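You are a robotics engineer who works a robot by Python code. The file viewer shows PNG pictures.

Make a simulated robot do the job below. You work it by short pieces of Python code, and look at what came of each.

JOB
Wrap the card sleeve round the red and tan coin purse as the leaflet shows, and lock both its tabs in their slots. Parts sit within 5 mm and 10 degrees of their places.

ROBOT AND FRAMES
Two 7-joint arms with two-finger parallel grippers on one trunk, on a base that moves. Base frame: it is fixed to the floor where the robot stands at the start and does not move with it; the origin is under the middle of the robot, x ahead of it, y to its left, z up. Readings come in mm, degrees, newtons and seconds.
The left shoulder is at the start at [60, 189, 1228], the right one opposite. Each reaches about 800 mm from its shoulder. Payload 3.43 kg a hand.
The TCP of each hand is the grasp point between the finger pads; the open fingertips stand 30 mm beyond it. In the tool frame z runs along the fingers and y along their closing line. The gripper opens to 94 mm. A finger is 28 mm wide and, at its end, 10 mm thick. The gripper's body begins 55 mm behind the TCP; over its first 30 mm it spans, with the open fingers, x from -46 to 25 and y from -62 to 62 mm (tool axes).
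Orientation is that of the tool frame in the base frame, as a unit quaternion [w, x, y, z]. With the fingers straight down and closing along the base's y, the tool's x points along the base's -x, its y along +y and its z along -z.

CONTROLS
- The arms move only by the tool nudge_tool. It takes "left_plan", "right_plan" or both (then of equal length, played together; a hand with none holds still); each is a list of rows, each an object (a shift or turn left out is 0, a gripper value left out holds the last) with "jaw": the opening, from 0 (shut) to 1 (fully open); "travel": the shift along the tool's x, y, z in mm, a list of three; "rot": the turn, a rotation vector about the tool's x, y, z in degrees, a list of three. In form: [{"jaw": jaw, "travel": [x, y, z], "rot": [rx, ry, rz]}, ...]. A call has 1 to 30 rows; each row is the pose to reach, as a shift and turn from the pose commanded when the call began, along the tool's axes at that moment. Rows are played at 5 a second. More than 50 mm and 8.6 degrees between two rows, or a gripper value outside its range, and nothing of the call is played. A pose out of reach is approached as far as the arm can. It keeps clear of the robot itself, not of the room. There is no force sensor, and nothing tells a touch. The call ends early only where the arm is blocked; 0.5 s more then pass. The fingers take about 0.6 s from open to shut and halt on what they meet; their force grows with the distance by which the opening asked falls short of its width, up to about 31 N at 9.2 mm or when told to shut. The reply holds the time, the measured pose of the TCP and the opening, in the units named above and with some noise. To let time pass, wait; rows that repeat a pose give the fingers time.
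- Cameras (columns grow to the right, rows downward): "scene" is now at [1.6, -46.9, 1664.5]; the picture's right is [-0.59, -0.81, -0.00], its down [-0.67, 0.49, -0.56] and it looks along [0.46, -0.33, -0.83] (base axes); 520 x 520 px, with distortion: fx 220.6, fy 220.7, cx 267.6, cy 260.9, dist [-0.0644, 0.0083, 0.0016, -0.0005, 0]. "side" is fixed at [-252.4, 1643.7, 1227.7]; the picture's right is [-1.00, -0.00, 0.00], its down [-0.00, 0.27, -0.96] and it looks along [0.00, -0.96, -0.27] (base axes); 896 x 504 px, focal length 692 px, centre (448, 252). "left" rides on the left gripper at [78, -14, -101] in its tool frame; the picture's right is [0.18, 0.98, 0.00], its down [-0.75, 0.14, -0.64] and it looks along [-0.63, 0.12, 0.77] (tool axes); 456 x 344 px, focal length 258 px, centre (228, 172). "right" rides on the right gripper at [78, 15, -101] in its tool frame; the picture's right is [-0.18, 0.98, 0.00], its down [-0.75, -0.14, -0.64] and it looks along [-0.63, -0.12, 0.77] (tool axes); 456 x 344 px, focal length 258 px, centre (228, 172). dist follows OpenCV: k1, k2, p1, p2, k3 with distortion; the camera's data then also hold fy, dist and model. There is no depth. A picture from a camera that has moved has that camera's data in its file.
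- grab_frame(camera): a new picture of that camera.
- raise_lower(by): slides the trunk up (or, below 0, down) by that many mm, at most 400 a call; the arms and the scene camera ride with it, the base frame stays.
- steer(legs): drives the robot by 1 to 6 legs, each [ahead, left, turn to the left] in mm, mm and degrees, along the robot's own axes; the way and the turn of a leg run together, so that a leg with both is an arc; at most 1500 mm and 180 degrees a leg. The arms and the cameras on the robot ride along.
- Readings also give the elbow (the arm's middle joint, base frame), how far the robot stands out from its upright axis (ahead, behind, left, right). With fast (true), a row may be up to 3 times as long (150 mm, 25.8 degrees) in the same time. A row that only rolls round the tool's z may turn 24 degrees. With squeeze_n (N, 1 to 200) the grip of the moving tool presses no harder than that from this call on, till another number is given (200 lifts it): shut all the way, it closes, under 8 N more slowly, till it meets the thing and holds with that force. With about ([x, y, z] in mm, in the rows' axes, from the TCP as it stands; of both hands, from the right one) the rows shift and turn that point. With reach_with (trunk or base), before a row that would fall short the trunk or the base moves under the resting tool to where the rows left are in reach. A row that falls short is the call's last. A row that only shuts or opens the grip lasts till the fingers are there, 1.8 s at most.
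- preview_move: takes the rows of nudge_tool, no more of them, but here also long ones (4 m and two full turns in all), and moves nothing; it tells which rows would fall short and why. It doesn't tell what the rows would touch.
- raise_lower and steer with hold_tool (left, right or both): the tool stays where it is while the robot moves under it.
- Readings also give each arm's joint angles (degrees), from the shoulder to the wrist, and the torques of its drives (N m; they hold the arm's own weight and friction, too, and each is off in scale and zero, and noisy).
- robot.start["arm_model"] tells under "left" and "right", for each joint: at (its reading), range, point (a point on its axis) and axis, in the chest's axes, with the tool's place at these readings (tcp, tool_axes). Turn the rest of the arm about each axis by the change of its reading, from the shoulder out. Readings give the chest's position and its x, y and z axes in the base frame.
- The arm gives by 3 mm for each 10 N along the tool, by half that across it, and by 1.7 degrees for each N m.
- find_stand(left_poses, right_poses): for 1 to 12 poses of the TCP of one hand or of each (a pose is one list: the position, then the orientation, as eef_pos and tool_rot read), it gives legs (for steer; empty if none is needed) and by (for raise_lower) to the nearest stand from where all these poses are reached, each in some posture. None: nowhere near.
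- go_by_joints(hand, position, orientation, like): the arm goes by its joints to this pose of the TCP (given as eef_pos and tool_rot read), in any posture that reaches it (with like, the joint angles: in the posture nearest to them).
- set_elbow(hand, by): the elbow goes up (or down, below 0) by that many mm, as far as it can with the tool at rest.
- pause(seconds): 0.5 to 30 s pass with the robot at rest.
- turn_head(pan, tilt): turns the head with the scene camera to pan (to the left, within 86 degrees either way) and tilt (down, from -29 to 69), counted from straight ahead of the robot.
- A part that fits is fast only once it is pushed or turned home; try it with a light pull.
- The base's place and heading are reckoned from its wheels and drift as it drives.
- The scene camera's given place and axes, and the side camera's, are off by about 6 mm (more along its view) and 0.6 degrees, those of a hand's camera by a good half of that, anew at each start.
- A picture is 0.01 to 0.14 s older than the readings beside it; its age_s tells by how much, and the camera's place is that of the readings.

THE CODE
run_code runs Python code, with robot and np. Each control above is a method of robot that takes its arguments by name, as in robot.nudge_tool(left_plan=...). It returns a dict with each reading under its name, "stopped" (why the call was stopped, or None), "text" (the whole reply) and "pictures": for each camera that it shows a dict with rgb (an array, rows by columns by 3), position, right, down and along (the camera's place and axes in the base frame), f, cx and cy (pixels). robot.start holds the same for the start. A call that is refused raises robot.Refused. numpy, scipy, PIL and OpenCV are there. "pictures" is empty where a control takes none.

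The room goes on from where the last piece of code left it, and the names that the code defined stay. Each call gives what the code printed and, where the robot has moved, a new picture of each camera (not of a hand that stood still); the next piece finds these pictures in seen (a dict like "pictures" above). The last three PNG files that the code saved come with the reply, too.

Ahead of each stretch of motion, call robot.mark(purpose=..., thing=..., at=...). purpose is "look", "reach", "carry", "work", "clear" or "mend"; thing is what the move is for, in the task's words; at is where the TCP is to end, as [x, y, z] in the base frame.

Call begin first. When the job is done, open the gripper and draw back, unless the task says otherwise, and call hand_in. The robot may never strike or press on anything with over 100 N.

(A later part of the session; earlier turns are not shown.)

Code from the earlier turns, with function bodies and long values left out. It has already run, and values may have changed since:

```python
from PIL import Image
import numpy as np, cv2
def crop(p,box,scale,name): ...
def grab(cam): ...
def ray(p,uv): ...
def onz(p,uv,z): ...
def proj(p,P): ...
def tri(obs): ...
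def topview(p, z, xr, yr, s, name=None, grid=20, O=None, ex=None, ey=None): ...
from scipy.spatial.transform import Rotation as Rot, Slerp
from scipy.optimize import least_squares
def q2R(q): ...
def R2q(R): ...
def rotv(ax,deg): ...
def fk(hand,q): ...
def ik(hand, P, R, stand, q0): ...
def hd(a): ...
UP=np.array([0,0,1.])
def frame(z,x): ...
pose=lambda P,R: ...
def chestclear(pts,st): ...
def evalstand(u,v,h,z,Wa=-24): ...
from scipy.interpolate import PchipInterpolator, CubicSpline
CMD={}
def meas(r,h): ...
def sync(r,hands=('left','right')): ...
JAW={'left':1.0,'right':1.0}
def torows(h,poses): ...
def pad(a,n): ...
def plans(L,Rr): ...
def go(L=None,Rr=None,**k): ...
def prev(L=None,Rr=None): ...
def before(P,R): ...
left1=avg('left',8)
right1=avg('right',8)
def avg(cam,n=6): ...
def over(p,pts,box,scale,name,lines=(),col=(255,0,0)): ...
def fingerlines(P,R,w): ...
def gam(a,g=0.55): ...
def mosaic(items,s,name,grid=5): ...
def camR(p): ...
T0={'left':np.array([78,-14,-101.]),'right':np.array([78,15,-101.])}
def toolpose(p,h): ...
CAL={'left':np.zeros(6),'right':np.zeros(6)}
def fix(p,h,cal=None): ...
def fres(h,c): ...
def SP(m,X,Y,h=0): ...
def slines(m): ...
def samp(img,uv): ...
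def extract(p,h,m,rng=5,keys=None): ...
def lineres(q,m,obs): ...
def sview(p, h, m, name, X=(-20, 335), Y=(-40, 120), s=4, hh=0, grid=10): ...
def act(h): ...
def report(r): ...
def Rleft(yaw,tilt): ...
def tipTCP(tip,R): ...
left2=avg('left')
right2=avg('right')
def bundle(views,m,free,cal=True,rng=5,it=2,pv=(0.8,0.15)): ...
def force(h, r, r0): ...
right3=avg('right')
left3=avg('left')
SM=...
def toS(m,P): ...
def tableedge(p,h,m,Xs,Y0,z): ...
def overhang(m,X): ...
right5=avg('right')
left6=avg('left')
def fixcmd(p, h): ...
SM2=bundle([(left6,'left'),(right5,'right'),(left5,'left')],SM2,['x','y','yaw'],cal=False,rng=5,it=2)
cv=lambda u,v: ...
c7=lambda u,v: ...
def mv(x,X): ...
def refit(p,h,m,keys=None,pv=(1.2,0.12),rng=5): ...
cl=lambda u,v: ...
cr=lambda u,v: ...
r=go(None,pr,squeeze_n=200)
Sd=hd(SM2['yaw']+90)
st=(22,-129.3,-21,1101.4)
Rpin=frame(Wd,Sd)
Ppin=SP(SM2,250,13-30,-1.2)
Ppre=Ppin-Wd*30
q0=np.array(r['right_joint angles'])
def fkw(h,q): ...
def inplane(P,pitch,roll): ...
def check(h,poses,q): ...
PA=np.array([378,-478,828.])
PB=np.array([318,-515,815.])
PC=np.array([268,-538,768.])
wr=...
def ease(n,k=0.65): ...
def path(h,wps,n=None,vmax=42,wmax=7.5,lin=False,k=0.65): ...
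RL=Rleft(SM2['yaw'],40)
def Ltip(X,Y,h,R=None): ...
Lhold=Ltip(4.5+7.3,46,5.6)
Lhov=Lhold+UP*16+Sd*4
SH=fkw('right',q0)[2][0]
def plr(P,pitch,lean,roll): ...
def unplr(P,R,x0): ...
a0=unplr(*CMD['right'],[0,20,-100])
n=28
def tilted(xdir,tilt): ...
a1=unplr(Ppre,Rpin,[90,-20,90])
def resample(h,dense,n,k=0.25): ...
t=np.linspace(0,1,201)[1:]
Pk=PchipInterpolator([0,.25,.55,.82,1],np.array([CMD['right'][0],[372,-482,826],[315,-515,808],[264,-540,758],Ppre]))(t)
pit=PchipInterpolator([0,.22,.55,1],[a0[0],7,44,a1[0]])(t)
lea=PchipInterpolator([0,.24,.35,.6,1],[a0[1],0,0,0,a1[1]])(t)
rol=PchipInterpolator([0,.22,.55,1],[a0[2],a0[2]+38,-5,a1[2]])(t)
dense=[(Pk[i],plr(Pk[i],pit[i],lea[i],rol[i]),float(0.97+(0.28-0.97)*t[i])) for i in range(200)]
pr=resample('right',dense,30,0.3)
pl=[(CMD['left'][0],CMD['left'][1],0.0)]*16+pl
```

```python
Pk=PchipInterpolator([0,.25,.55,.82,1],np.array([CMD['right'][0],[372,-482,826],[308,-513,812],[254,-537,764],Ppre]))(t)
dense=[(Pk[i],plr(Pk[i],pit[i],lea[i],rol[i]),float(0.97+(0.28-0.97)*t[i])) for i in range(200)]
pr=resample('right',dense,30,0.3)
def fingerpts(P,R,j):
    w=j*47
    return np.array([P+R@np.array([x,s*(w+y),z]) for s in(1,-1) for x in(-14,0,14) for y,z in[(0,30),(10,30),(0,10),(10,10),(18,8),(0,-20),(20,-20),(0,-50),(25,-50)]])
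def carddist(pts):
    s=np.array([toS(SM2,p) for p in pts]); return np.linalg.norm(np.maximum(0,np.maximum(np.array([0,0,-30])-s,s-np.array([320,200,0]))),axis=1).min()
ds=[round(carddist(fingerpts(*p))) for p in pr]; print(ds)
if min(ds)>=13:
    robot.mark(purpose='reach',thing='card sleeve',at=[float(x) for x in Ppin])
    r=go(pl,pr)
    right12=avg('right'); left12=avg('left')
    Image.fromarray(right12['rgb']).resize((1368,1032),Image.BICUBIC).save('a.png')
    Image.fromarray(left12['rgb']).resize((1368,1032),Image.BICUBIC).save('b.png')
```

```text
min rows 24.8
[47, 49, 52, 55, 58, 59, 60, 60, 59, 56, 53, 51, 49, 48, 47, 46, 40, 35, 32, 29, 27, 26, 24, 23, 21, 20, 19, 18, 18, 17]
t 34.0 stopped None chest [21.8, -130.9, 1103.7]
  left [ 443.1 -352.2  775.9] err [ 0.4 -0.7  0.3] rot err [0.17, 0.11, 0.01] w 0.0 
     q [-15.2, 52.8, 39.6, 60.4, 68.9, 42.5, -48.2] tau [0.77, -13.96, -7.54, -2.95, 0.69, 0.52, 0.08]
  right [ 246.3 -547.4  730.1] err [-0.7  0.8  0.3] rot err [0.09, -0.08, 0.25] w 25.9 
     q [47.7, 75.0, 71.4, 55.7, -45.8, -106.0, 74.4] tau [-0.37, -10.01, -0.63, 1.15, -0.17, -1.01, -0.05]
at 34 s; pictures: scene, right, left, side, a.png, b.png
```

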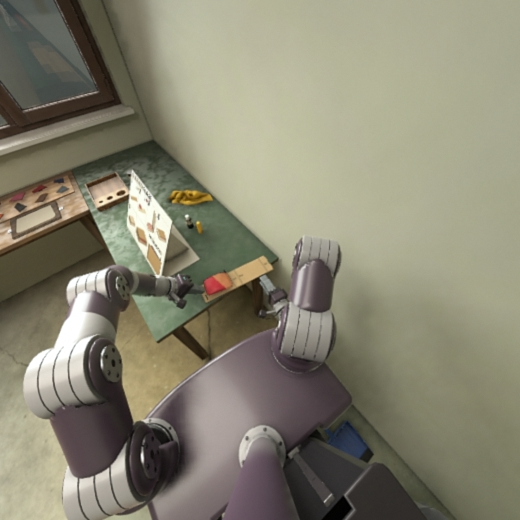

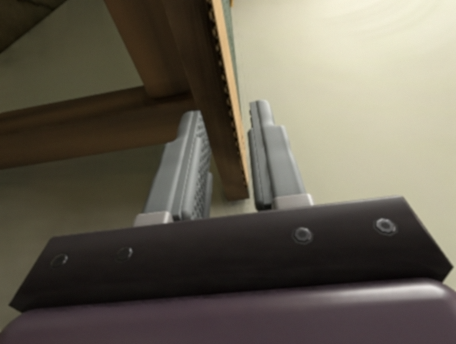

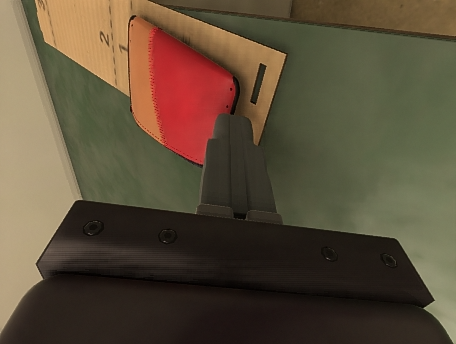

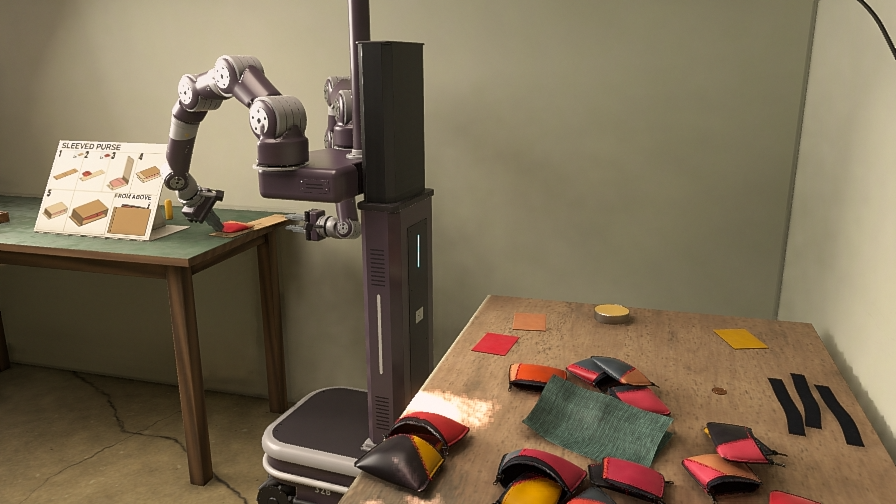

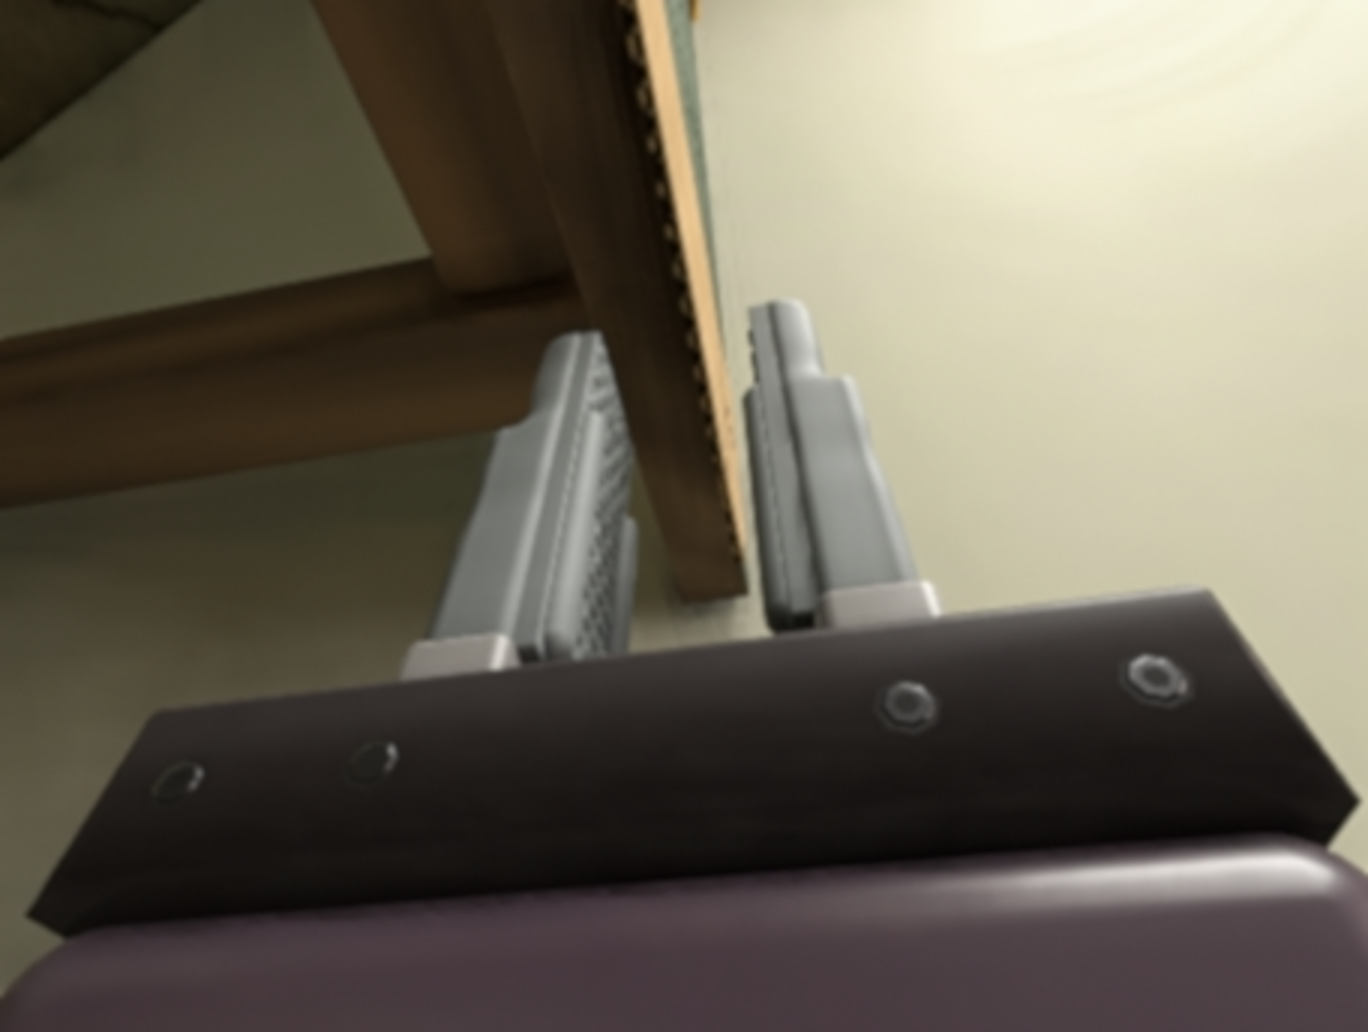

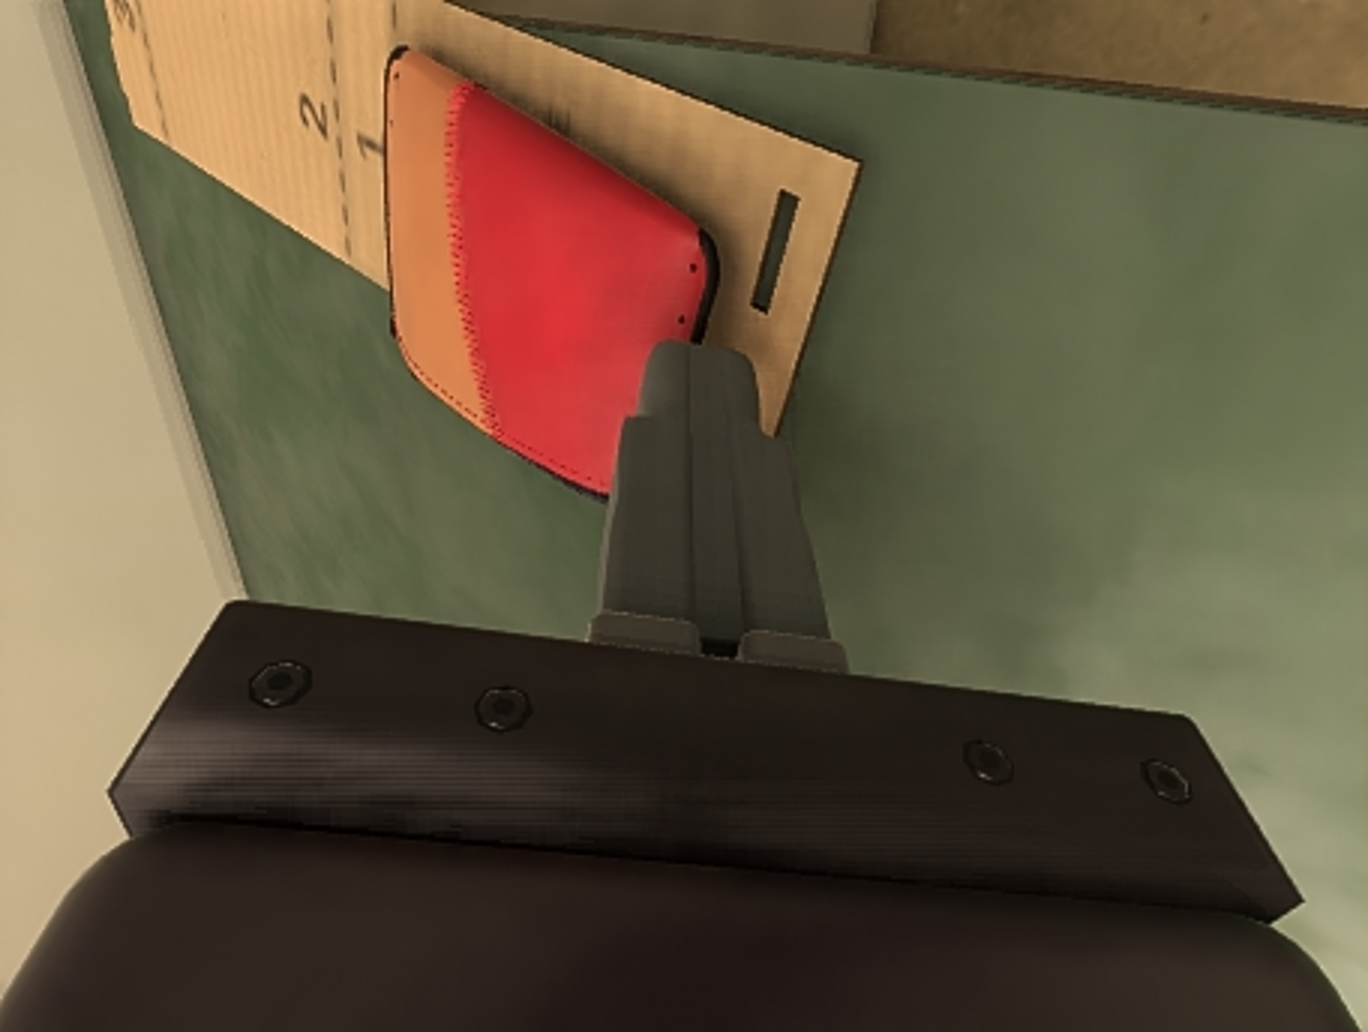

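```python
r12=fix(right12,'right'); W=SM2['W']
ln=[(SP(SM2,150,0,0),SP(SM2,314,0,0)),(SP(SM2,150,0,-3),SP(SM2,314,0,-3)),(SP(SM2,150,W,0),SP(SM2,314,W,0)),(SP(SM2,286,0,0),SP(SM2,286,W,0)),(SP(SM2,314,0,0),SP(SM2,314,W,0))]
q=dict(r12); q['rgb']=gam(r12['rgb'],0.7)
over(q,[],(170,0,290,210),5,'a.png',ln+fingerlines(*toolpose(right12,'right'),25.9),col=(0,255,255))
# brightness across the near edge, against height
g=r12['rgb'].astype(float)[...,0]
for X in (190,220,250,280):
    hs=np.arange(-6,4.1,0.5); uv=proj(r12,np.array([SP(SM2,X,0,h) for h in hs]))
    pr_=np.mean([samp(g,proj(r12,np.array([SP(SM2,X+d,0,h) for h in hs]))) for d in np.arange(-8,8.1,1)],0)
    print(X,np.round(pr_).astype(int).tolist())
print(hs)
l12=refit(left12,'left',SM2,['near','end','far','s1','c2','c3'])
Pl,Rl=toolpose(left12,'left'); print('left tip centre, cmd',toS(SM2,CMD['left'][0]+30*RL[:,2]),'by camera',toS(SM2,l12['position']-Rl@(T0['left']+CAL['left'][:3])+30*Rl[:,2]))
```

```text
190 [34, 34, 32, 30, 28, 27, 26, 24, 23, 22, 24, 31, 39, 46, 51, 63, 94, 137, 174, 199, 216]
220 [34, 33, 31, 29, 29, 28, 26, 23, 21, 22, 26, 31, 35, 35, 41, 71, 127, 185, 219, 228, 229]
250 [32, 32, 31, 31, 31, 30, 28, 27, 26, 26, 30, 35, 40, 42, 51, 82, 135, 186, 217, 227, 227]
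280 [45, 45, 45, 44, 44, 42, 41, 40, 39, 39, 41, 44, 47, 54, 73, 110, 152, 187, 205, 212, 211]
[-6.  -5.5 -5.  -4.5 -4.  -3.5 -3.  -2.5 -2.  -1.5 -1.  -0.5  0.   0.5
  1.   1.5  2.   2.5  3.   3.5  4. ]
refit [-0.58, -0.76, -0.06, -0.05, 0.08, 0.05] {'near': 47, 'far': 82, 'end': 25, 'c2': 32, 'c3': 18, 's1': 7}
left tip centre, cmd [ 7.8 46.  21.6] by camera [ 8.8 47.1 22.4]
at 34 s; pictures: a.png
```

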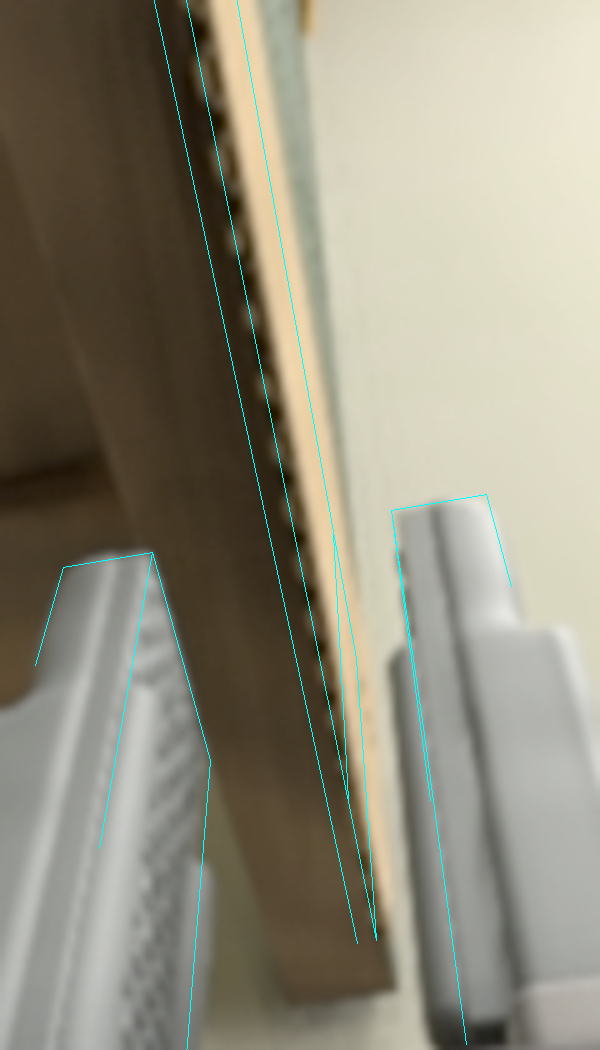

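```python
SM['z']=732.7
SM=bundle([(right1,'right'),(left1,'left'),(right2,'right'),(left2,'left'),(right3,'right'),(left3,'left')],SM,[k for k in SM if k!='z'],pv=(1.3,0.12))
for k in ('z','W','L','X1','X2','X3','Xs'): SM2[k]=SM[k]
SM2=bundle([(left6,'left'),(right5,'right'),(left12,'left')],SM2,['x','y','yaw'],cal=False,rng=5,it=2,pv=(1.3,0.12))
print(SM2)
for p,h in ((left12,'left'),(left6,'left')):
    q=refit(p,h,SM2)
sview(refit(left12,'left',SM2),None,SM2,'a.png',X=(-10,40),Y=(-10,45),s=20,grid=5)
```

```text
{'x': 421.53, 'y': -352.86, 'yaw': -21.48, 'z': 732.7, 'W': 83.8, 'L': 312.22, 'X1': 133.8, 'X2': 163.7, 'X3': 284.86, 'Xs': 11.77}
sd [0.8 0.8 0.2 0.3 1.1 0.5 0.5 0.9 0.1]
{'left': [0.77, -2.25, -0.26, -0.11, 0.53, 0.04], 'right': [-3.74, -1.37, 3.39, 0.23, -0.13, 0.09]}
right [-1.27, 0.55, 0.08, 0.01, -0.0, 0.03] {'near': (154, 0.07), 'far': (141, 0.13), 'end': (40, 0.11), 'sh': (8, 0.06), 'c1': (39, 0.15), 'c2': (39, 0.05), 'c3': (39, -0.28), 's1': (10, 0.04), 's2': (10, 0.03)}
left [-1.76, -1.04, -0.28, 0.04, 0.03, -0.02] {'far': (148, -0.0), 'end': (37, 0.24), 'c1': (14, -0.03), 'c2': (15, -0.01), 's1': (10, -0.12), 's2': (10, 0.01)}
right [-0.25, 1.75, -1.73, -0.04, -0.01, -0.02] {'near': (54, 0.0), 'far': (79, 0.03), 'sh': (8, -0.01), 'c1': (27, 0.19), 'c2': (18, 0.09), 'c3': (20, -0.01)}
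left [0.48, -0.68, -1.04, -0.06, 0.02, 0.03] {'near': (143, -0.05), 'far': (105, -0.01), 'end': (13, -0.0), 'sh': (7, -0.0), 'c1': (38, -0.22), 'c2': (37, -0.22), 'c3': (36, -0.15), 's1': (10, -0.03)}
right [-0.11, 0.12, -1.75, 0.02, -0.04, -0.03] {'near': (68, -0.01), 'far': (72, 0.03), 'sh': (8, -0.04), 'c1': (26, 0.1), 'c2': (15, 0.06), 'c3': (9, 0.06)}
left [0.77, -1.02, -0.19, 0.03, -0.02, 0.03] {'near': (145, -0.06), 'far': (92, 0.05), 'end': (13, 0.02), 'sh': (5, 0.02), 'c1': (37, -0.2), 'c2': (21, -0.11), 'c3': (18, -0.06), 's1': (10, 0.0)}
{'x': 395.54, 'y': -342.05, 'yaw': -25.26, 'z': 732.7, 'W': 83.8, 'L': 312.22, 'X1': 133.8, 'X2': 163.7, 'X3': 284.86, 'Xs': 11.77}
sd [0.9 1.1 0.1]
left [0.63, -0.91, -0.42, 0.07, 0.02, -0.04] {'near': (40, -0.02), 'far': (142, 0.03), 'end': (28, -0.03), 'c1': (34, -0.02), 'c2': (30, -0.08), 'c3': (15, 0.0), 's1': (10, -0.07), 's2': (4, 0.04)}
right [-0.54, 1.13, -1.53, 0.01, -0.03, 0.0] {'near': (80, 0.0), 'far': (72, -0.01), 'sh': (8, -0.01), 'c1': (26, 0.1), 'c2': (11, 0.07), 'c3': (7, -0.07)}
left [-0.08, -1.93, -0.76, -0.08, 0.12, -0.01] {'near': (45, 0.03), 'far': (83, 0.1), 'end': (23, -0.04), 'c1': (3, -1.74), 'c2': (31, -0.04), 'c3': (17, -0.01), 's1': (6, 0.01)}
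{'x': 395.5352331855145, 'y': -342.0508263521008, 'yaw': -25.258215781861615, 'z': 732.7, 'W': 83.80499595972495, 'L': 312.22445894208556, 'X1': 133.79639674307862, 'X2': 163.70356606248163, 'X3': 284.8573881528519, 'Xs': 11.770883377299462}
refit [-0.08, -1.91, -0.73, -0.07, 0.12, -0.01] {'near': 45, 'far': 83, 'end': 23, 'c1': 3, 'c2': 31, 'c3': 17, 's1': 6}
refit [0.62, -0.9, -0.4, 0.07, 0.02, -0.04] {'near': 40, 'far': 142, 'end': 28, 'c1': 34, 'c2': 30, 'c3': 15, 's1': 10, 's2': 4}
refit [-0.08, -1.91, -0.73, -0.07, 0.12, -0.01] {'near': 45, 'far': 83, 'end': 23, 'c1': 3, 'c2': 31, 'c3': 17, 's1': 6}
at 34 s; pictures: a.png
```

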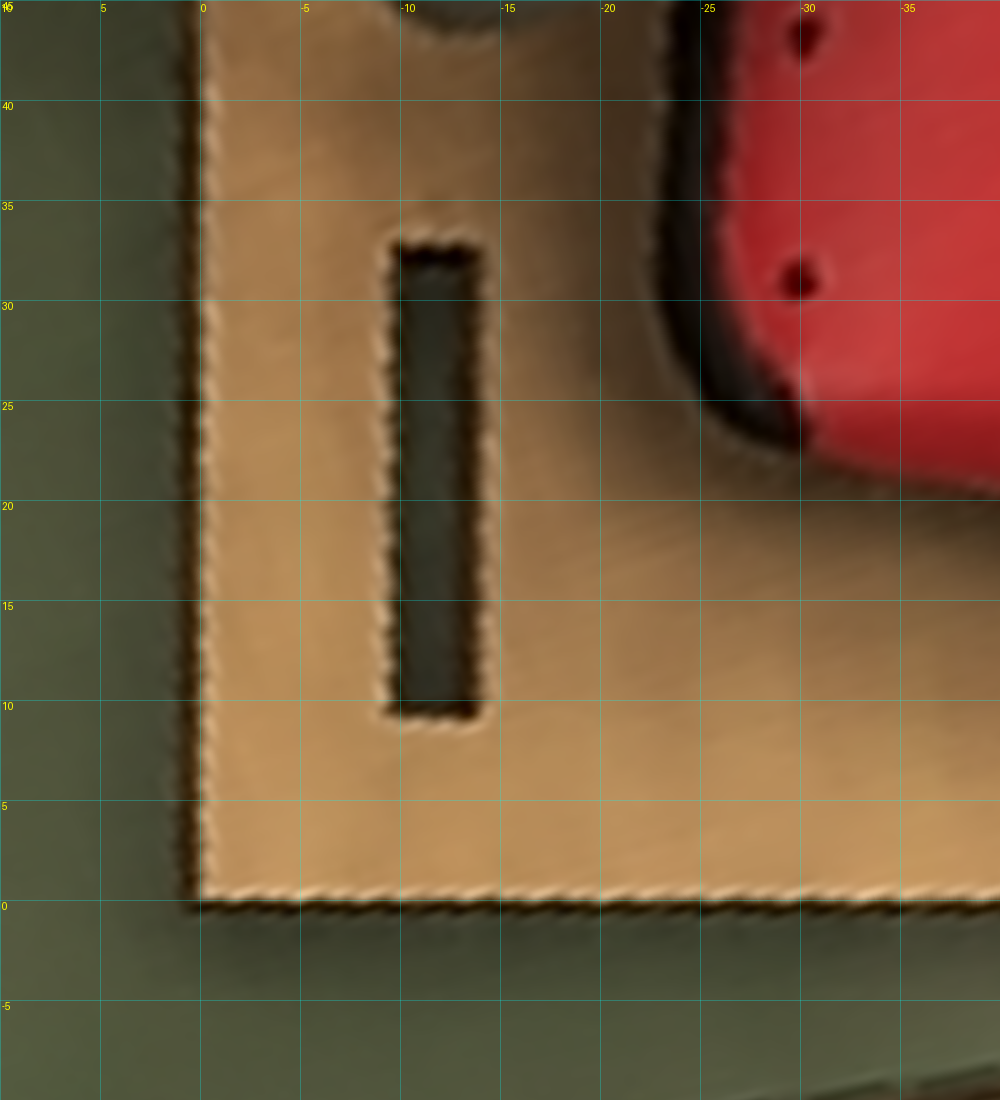

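```python
Wd=hd(SM2['yaw']); Sd=hd(SM2['yaw']+90)
Rpin=frame(Wd,Sd); XP=249.; Ppin=SP(SM2,XP,14-30,-1.5)
print('overhang',[round(overhang(SM2,X),1) for X in (235,263)])
RL=Rleft(SM2['yaw'],40); Lhold=Ltip(10.8,49,3.4)
r_free=r
pr=path('right',[(Ppin,Rpin,0.16)],5); pl=path('left',[(Lhold+UP*7,RL,0.0),(Lhold,RL,0.0)],5)
robot.mark(purpose='reach',thing='card sleeve',at=[float(x) for x in Ppin])
r=go(pl,pr); print(force('left',r,r_free),force('right',r,r_free))
right13=avg('right',4); left13=avg('left',4)
r13=fix(right13,'right'); q=dict(r13); q['rgb']=gam(r13['rgb'],0.7)
ln=[(SP(SM2,170,0,0),SP(SM2,312,0,0)),(SP(SM2,170,0,-3),SP(SM2,312,0,-3))]
over(q,[],(150,0,310,210),5,'a.png',ln,col=(0,255,255))
Image.fromarray(left13['rgb']).crop((30,0,330,220)).resize((1350,990),Image.BICUBIC).save('b.png')
```

```text
overhang [np.float64(20.6), np.float64(24.8)]
t 35.7 stopped None chest [21.4, -130.6, 1103.7]
  left [ 443.8 -356.5  761.3] err [ 0.3 -1.2  2.3] rot err [0.1, 0.17, 0.01] w 0.0 
     q [-15.4, 56.4, 38.7, 57.6, 69.1, 42.5, -48.1] tau [1.09, -12.91, -6.91, -2.57, 0.54, -0.16, 0.15]
  right [ 275.6 -559.1  729.1] err [ 0.8  1.3 -2.1] rot err [0.34, 0.02, 0.33] w 14.6 
     q [40.1, 74.5, 68.7, 55.5, -37.6, -105.1, 78.9] tau [-0.82, -9.76, -1.31, 0.78, -0.13, -1.18, -0.03]
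[-1. -0.  3.] [-2.1  0.5  1.1]
at 36 s; pictures: scene, right, left, side, a.png, b.png
```

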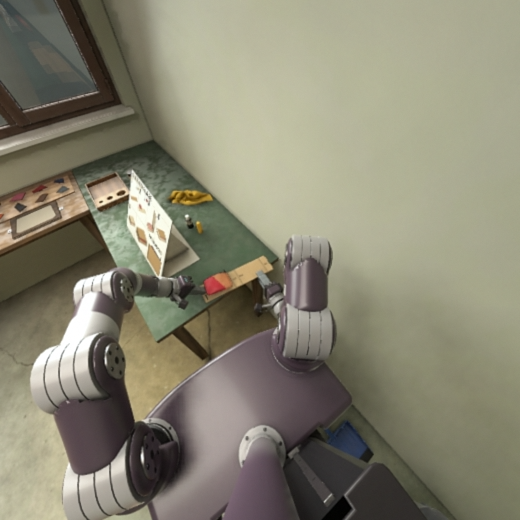

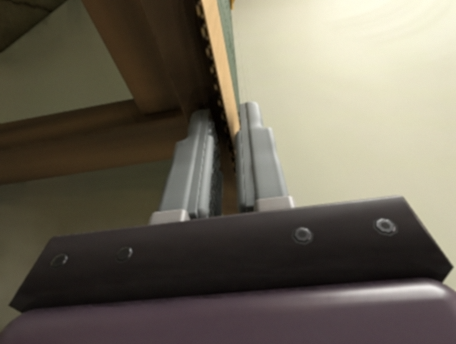

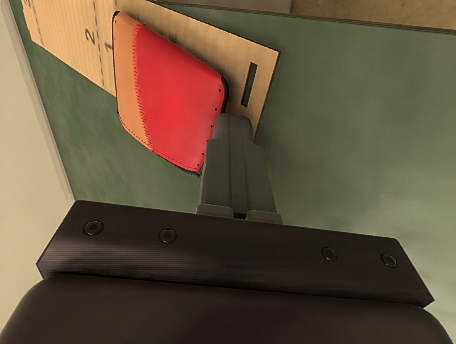

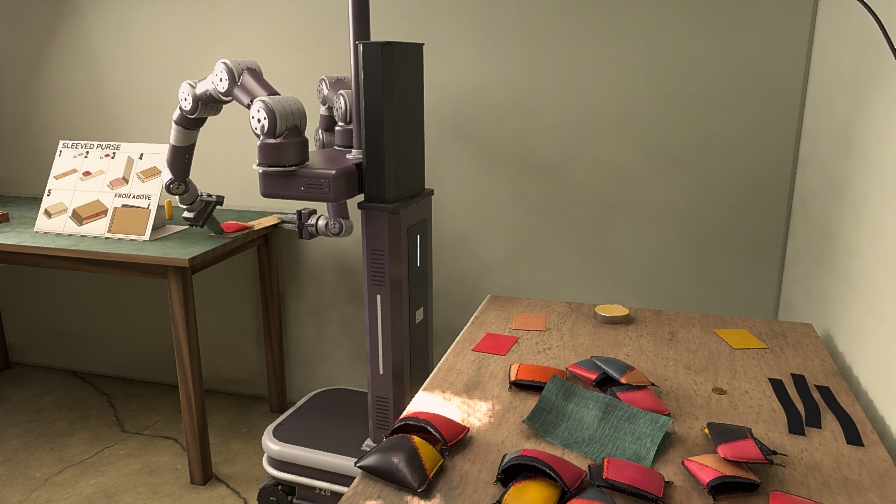

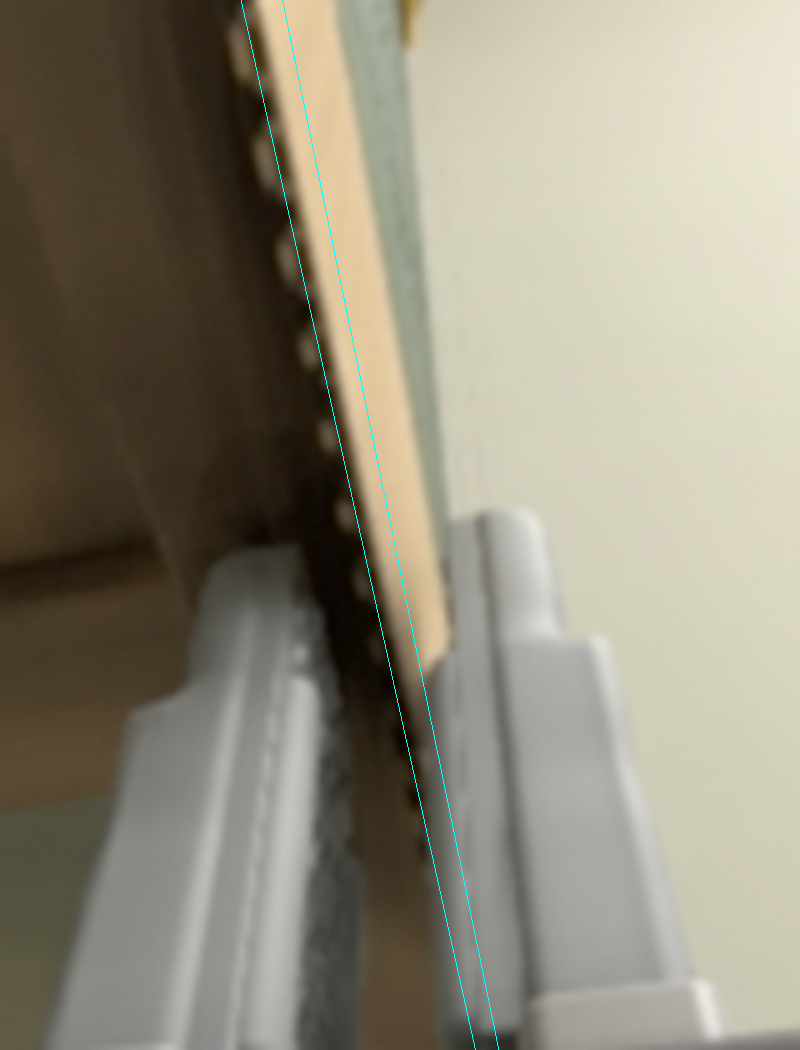

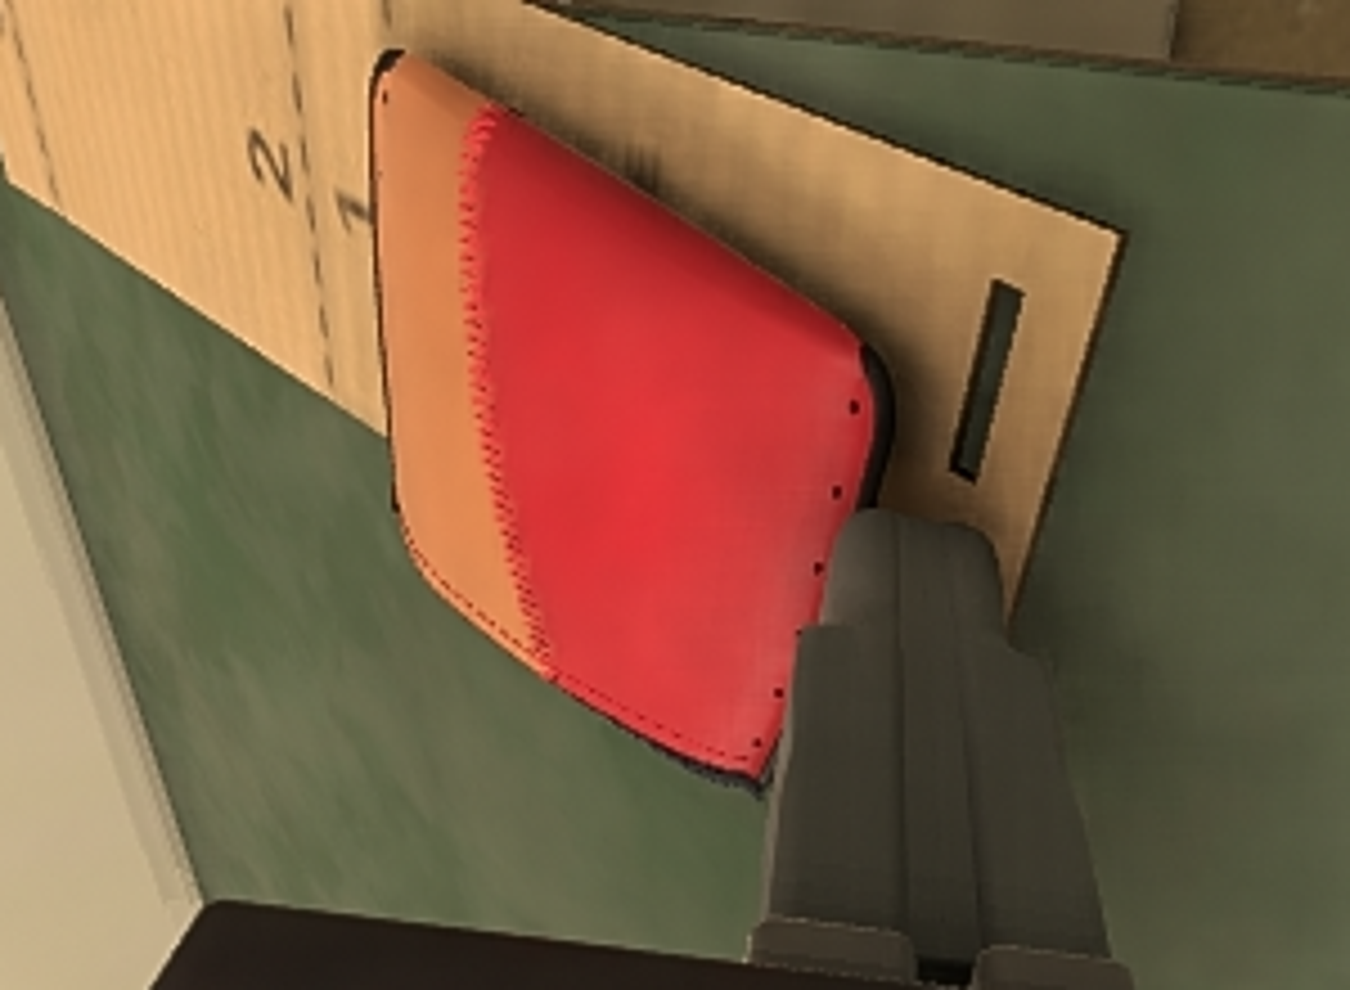

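```python
XH1=SM2['X1']-1.0; XH2=SM2['X2']-1.0; XH3=SM2['X3']-1.0
H1=SP(SM2,XH1,0,-1.5); H2=SP(SM2,XH2,0,-1.5)
def fold(t1,t2,lift=0.):
    R1=rotv(Wd,-t1); R2=rotv(Wd,-t2)
    P=H2+R2@(Ppin-H2); P=H1+R1@(P-H1)
    return P+UP*lift,R1@R2@Rpin
Lhold=Lhold-UP*0.9
r=go([(Lhold,RL,0.0)],[(Ppin,Rpin,0.0)],squeeze_n=25)
print(force('left',r,r_free),force('right',r,r_free))
right14=avg('right',4); left14=avg('left',4)
Image.fromarray(gam(right14['rgb'],.7)).crop((150,0,310,210)).resize((800,1050),Image.BICUBIC).save('a.png')
```

```text
t 36.6 stopped stopped in row 1 (left hand): the arm was blocked; the commanded pose is now the measured one chest [21.3, -130.7, 1103.6]
  left [ 443.  -357.2  761.9] err [-0.5 -1.9  3.7] rot err [0.01, 0.35, 0.06] w 0.0 
     q [-15.4, 56.3, 38.7, 57.6, 69.2, 42.7, -48.1] tau [1.51, -13.12, -6.97, -2.91, 0.6, -0.56, 0.12]
  right [ 274.4 -558.8  731.2] err [-0.5  1.6  0. ] rot err [0.17, 0.07, 0.21] w 1.7 
     q [40.0, 74.3, 68.9, 55.7, -37.5, -105.3, 78.7] tau [-0.22, -10.39, -1.23, 0.86, 0.19, -0.9, 0.13]
clock: 36.6
left_eef_pos: [443.2, -356.1, 761.9]
left_tool_rot: [-0.077, 0.204, 0.917, -0.335]
left_grip_width: 0.0
left_joint angles: [-15.4, 56.3, 38.7, 57.6, 69.2, 42.7, -48.1]
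left_joint torques: [1.51, -13.12, -6.97, -2.91, 0.6, -0.56, 0.12]
left_elbow: [375.4, -143.9, 1144.8]
right_eef_pos: [275.8, -558.9, 731.7]
right_tool_rot: [0.597, 0.597, 0.379, 0.379]
right_grip_width: 1.7
right_joint angles: [40.0, 74.3, 68.9, 55.7, -37.5, -105.3, 78.7]
right_joint torques: [-0.22, -10.39, -1.23, 0.86, 0.19, -0.9, 0.13]
right_elbow: [113.8, -520.3, 999.7]
left joints allow a turn about the tool's z of: [140.0, -230.0]
right joints allow a turn about the tool's z of: [100.0, -250.0]
trunk travel left (down, up): [-676.0, 314.0]
robot x, y, heading: [19.0, -124.3, -21.0]
stands out: [542.0, 242.0, 268.0, 403.0]
chest position: [21.3, -130.7, 1103.6]
chest axes: [[0.9336, -0.3583, -0.0011], [0.3583, 0.9336, 0.001], [0.0007, -0.0013, 1.0]]
head pan, tilt: [-36.1, 55.6]
stopped in row 1 (left hand): the arm was blocked; the commanded pose is now the measured one
[-2.2  0.   3.6] [-0.9  1.5  0.9]
at 37 s; pictures: scene, right, side, a.png
```

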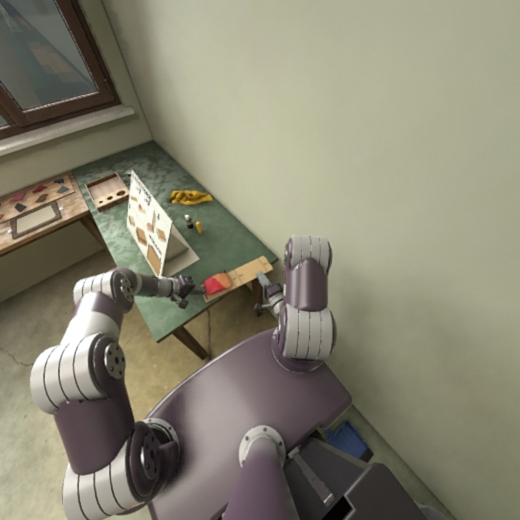

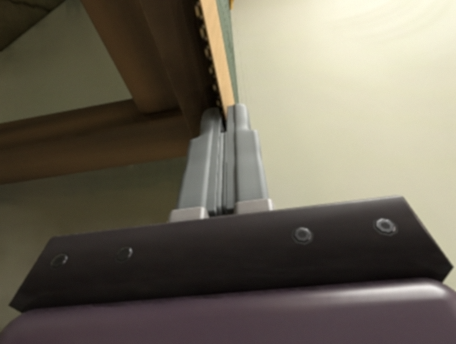

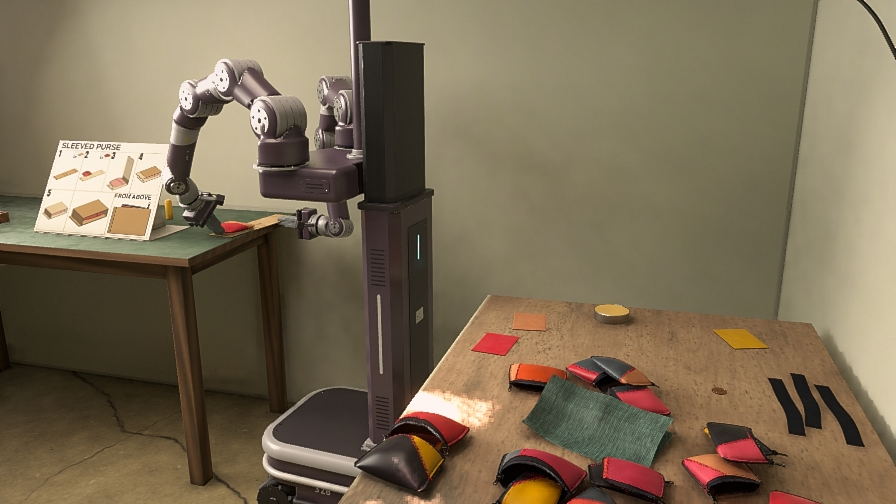

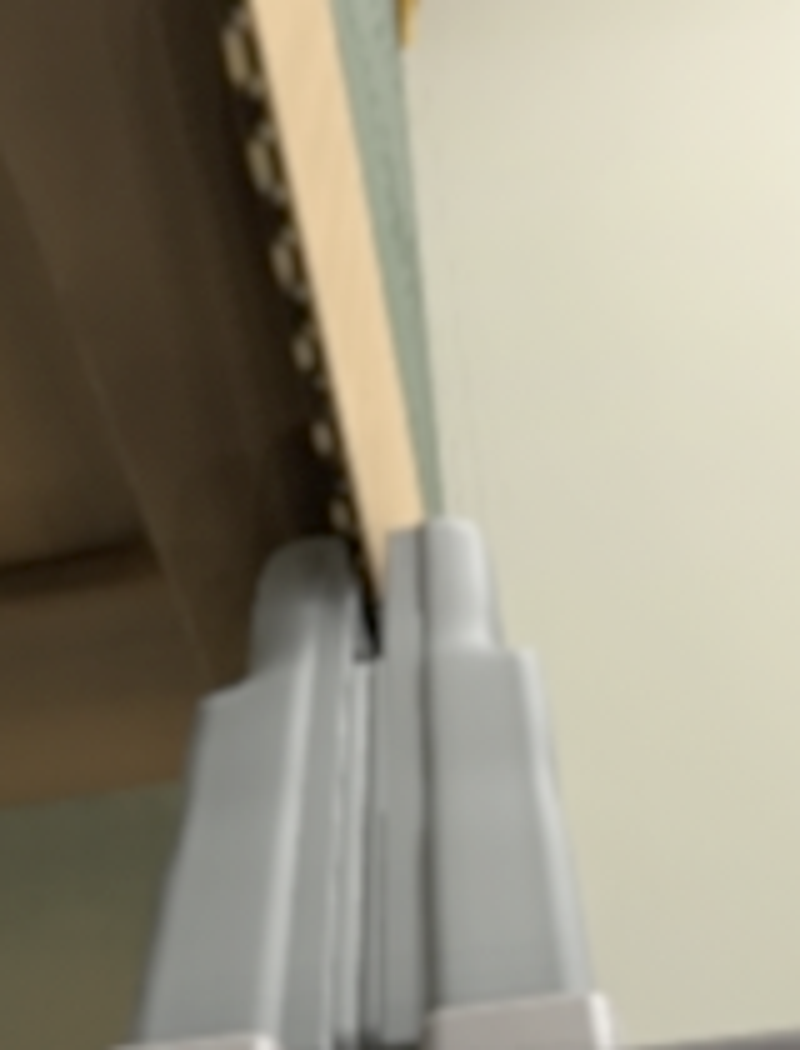

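```python
CMD['left']=(Lhold+UP*3.0,RL)
def foldrows(a,b,n,k=0.6):
    out=[]
    for s in ease(n,k):
        x=np.array(a)+(np.array(b)-np.array(a))*s; P,R=fold(*x); out.append((P,R,0.0))
    return out
robot.mark(purpose='work',thing='card sleeve',at=[float(x) for x in fold(90,0)[0]])
pr=foldrows((0,0,0),(40,0,0.2),8)
r=go(None,pr); print(force('left',r,r_free))
right15=avg('right',4); left15=avg('left',4)
Image.fromarray(gam(right15['rgb'],.8)).resize((1368,1032),Image.BICUBIC).save('a.png')
Image.fromarray(left15['rgb']).crop((0,0,330,220)).resize((1320,880),Image.BICUBIC).save('b.png')
crop(avg('side',4),(170,170,350,260),7,'c.png')
```

```text
t 38.7 stopped None chest [21.7, -130.6, 1103.7]
  left [ 445.4 -355.5  760.7] err [ 1.9 -0.2 -0.5] rot err [0.22, 0.08, 0.08] w 0.0 
     q [-15.4, 56.1, 38.7, 57.8, 69.1, 42.4, -48.1] tau [-0.41, -13.31, -6.65, -1.84, 0.66, 0.61, 0.17]
  right [ 285.  -536.1  805.9] err [-1.5 -0.3 -0.2] rot err [0.1, 0.12, 0.08] w 1.7 
     q [32.0, 51.2, 80.8, 69.6, -29.5, -109.0, 39.5] tau [-1.78, -8.84, -2.08, 0.89, -0.68, -0.98, 0.03]
[2.7 0.2 0.2]
at 39 s; pictures: scene, right, side, a.png, b.png, c.png
```

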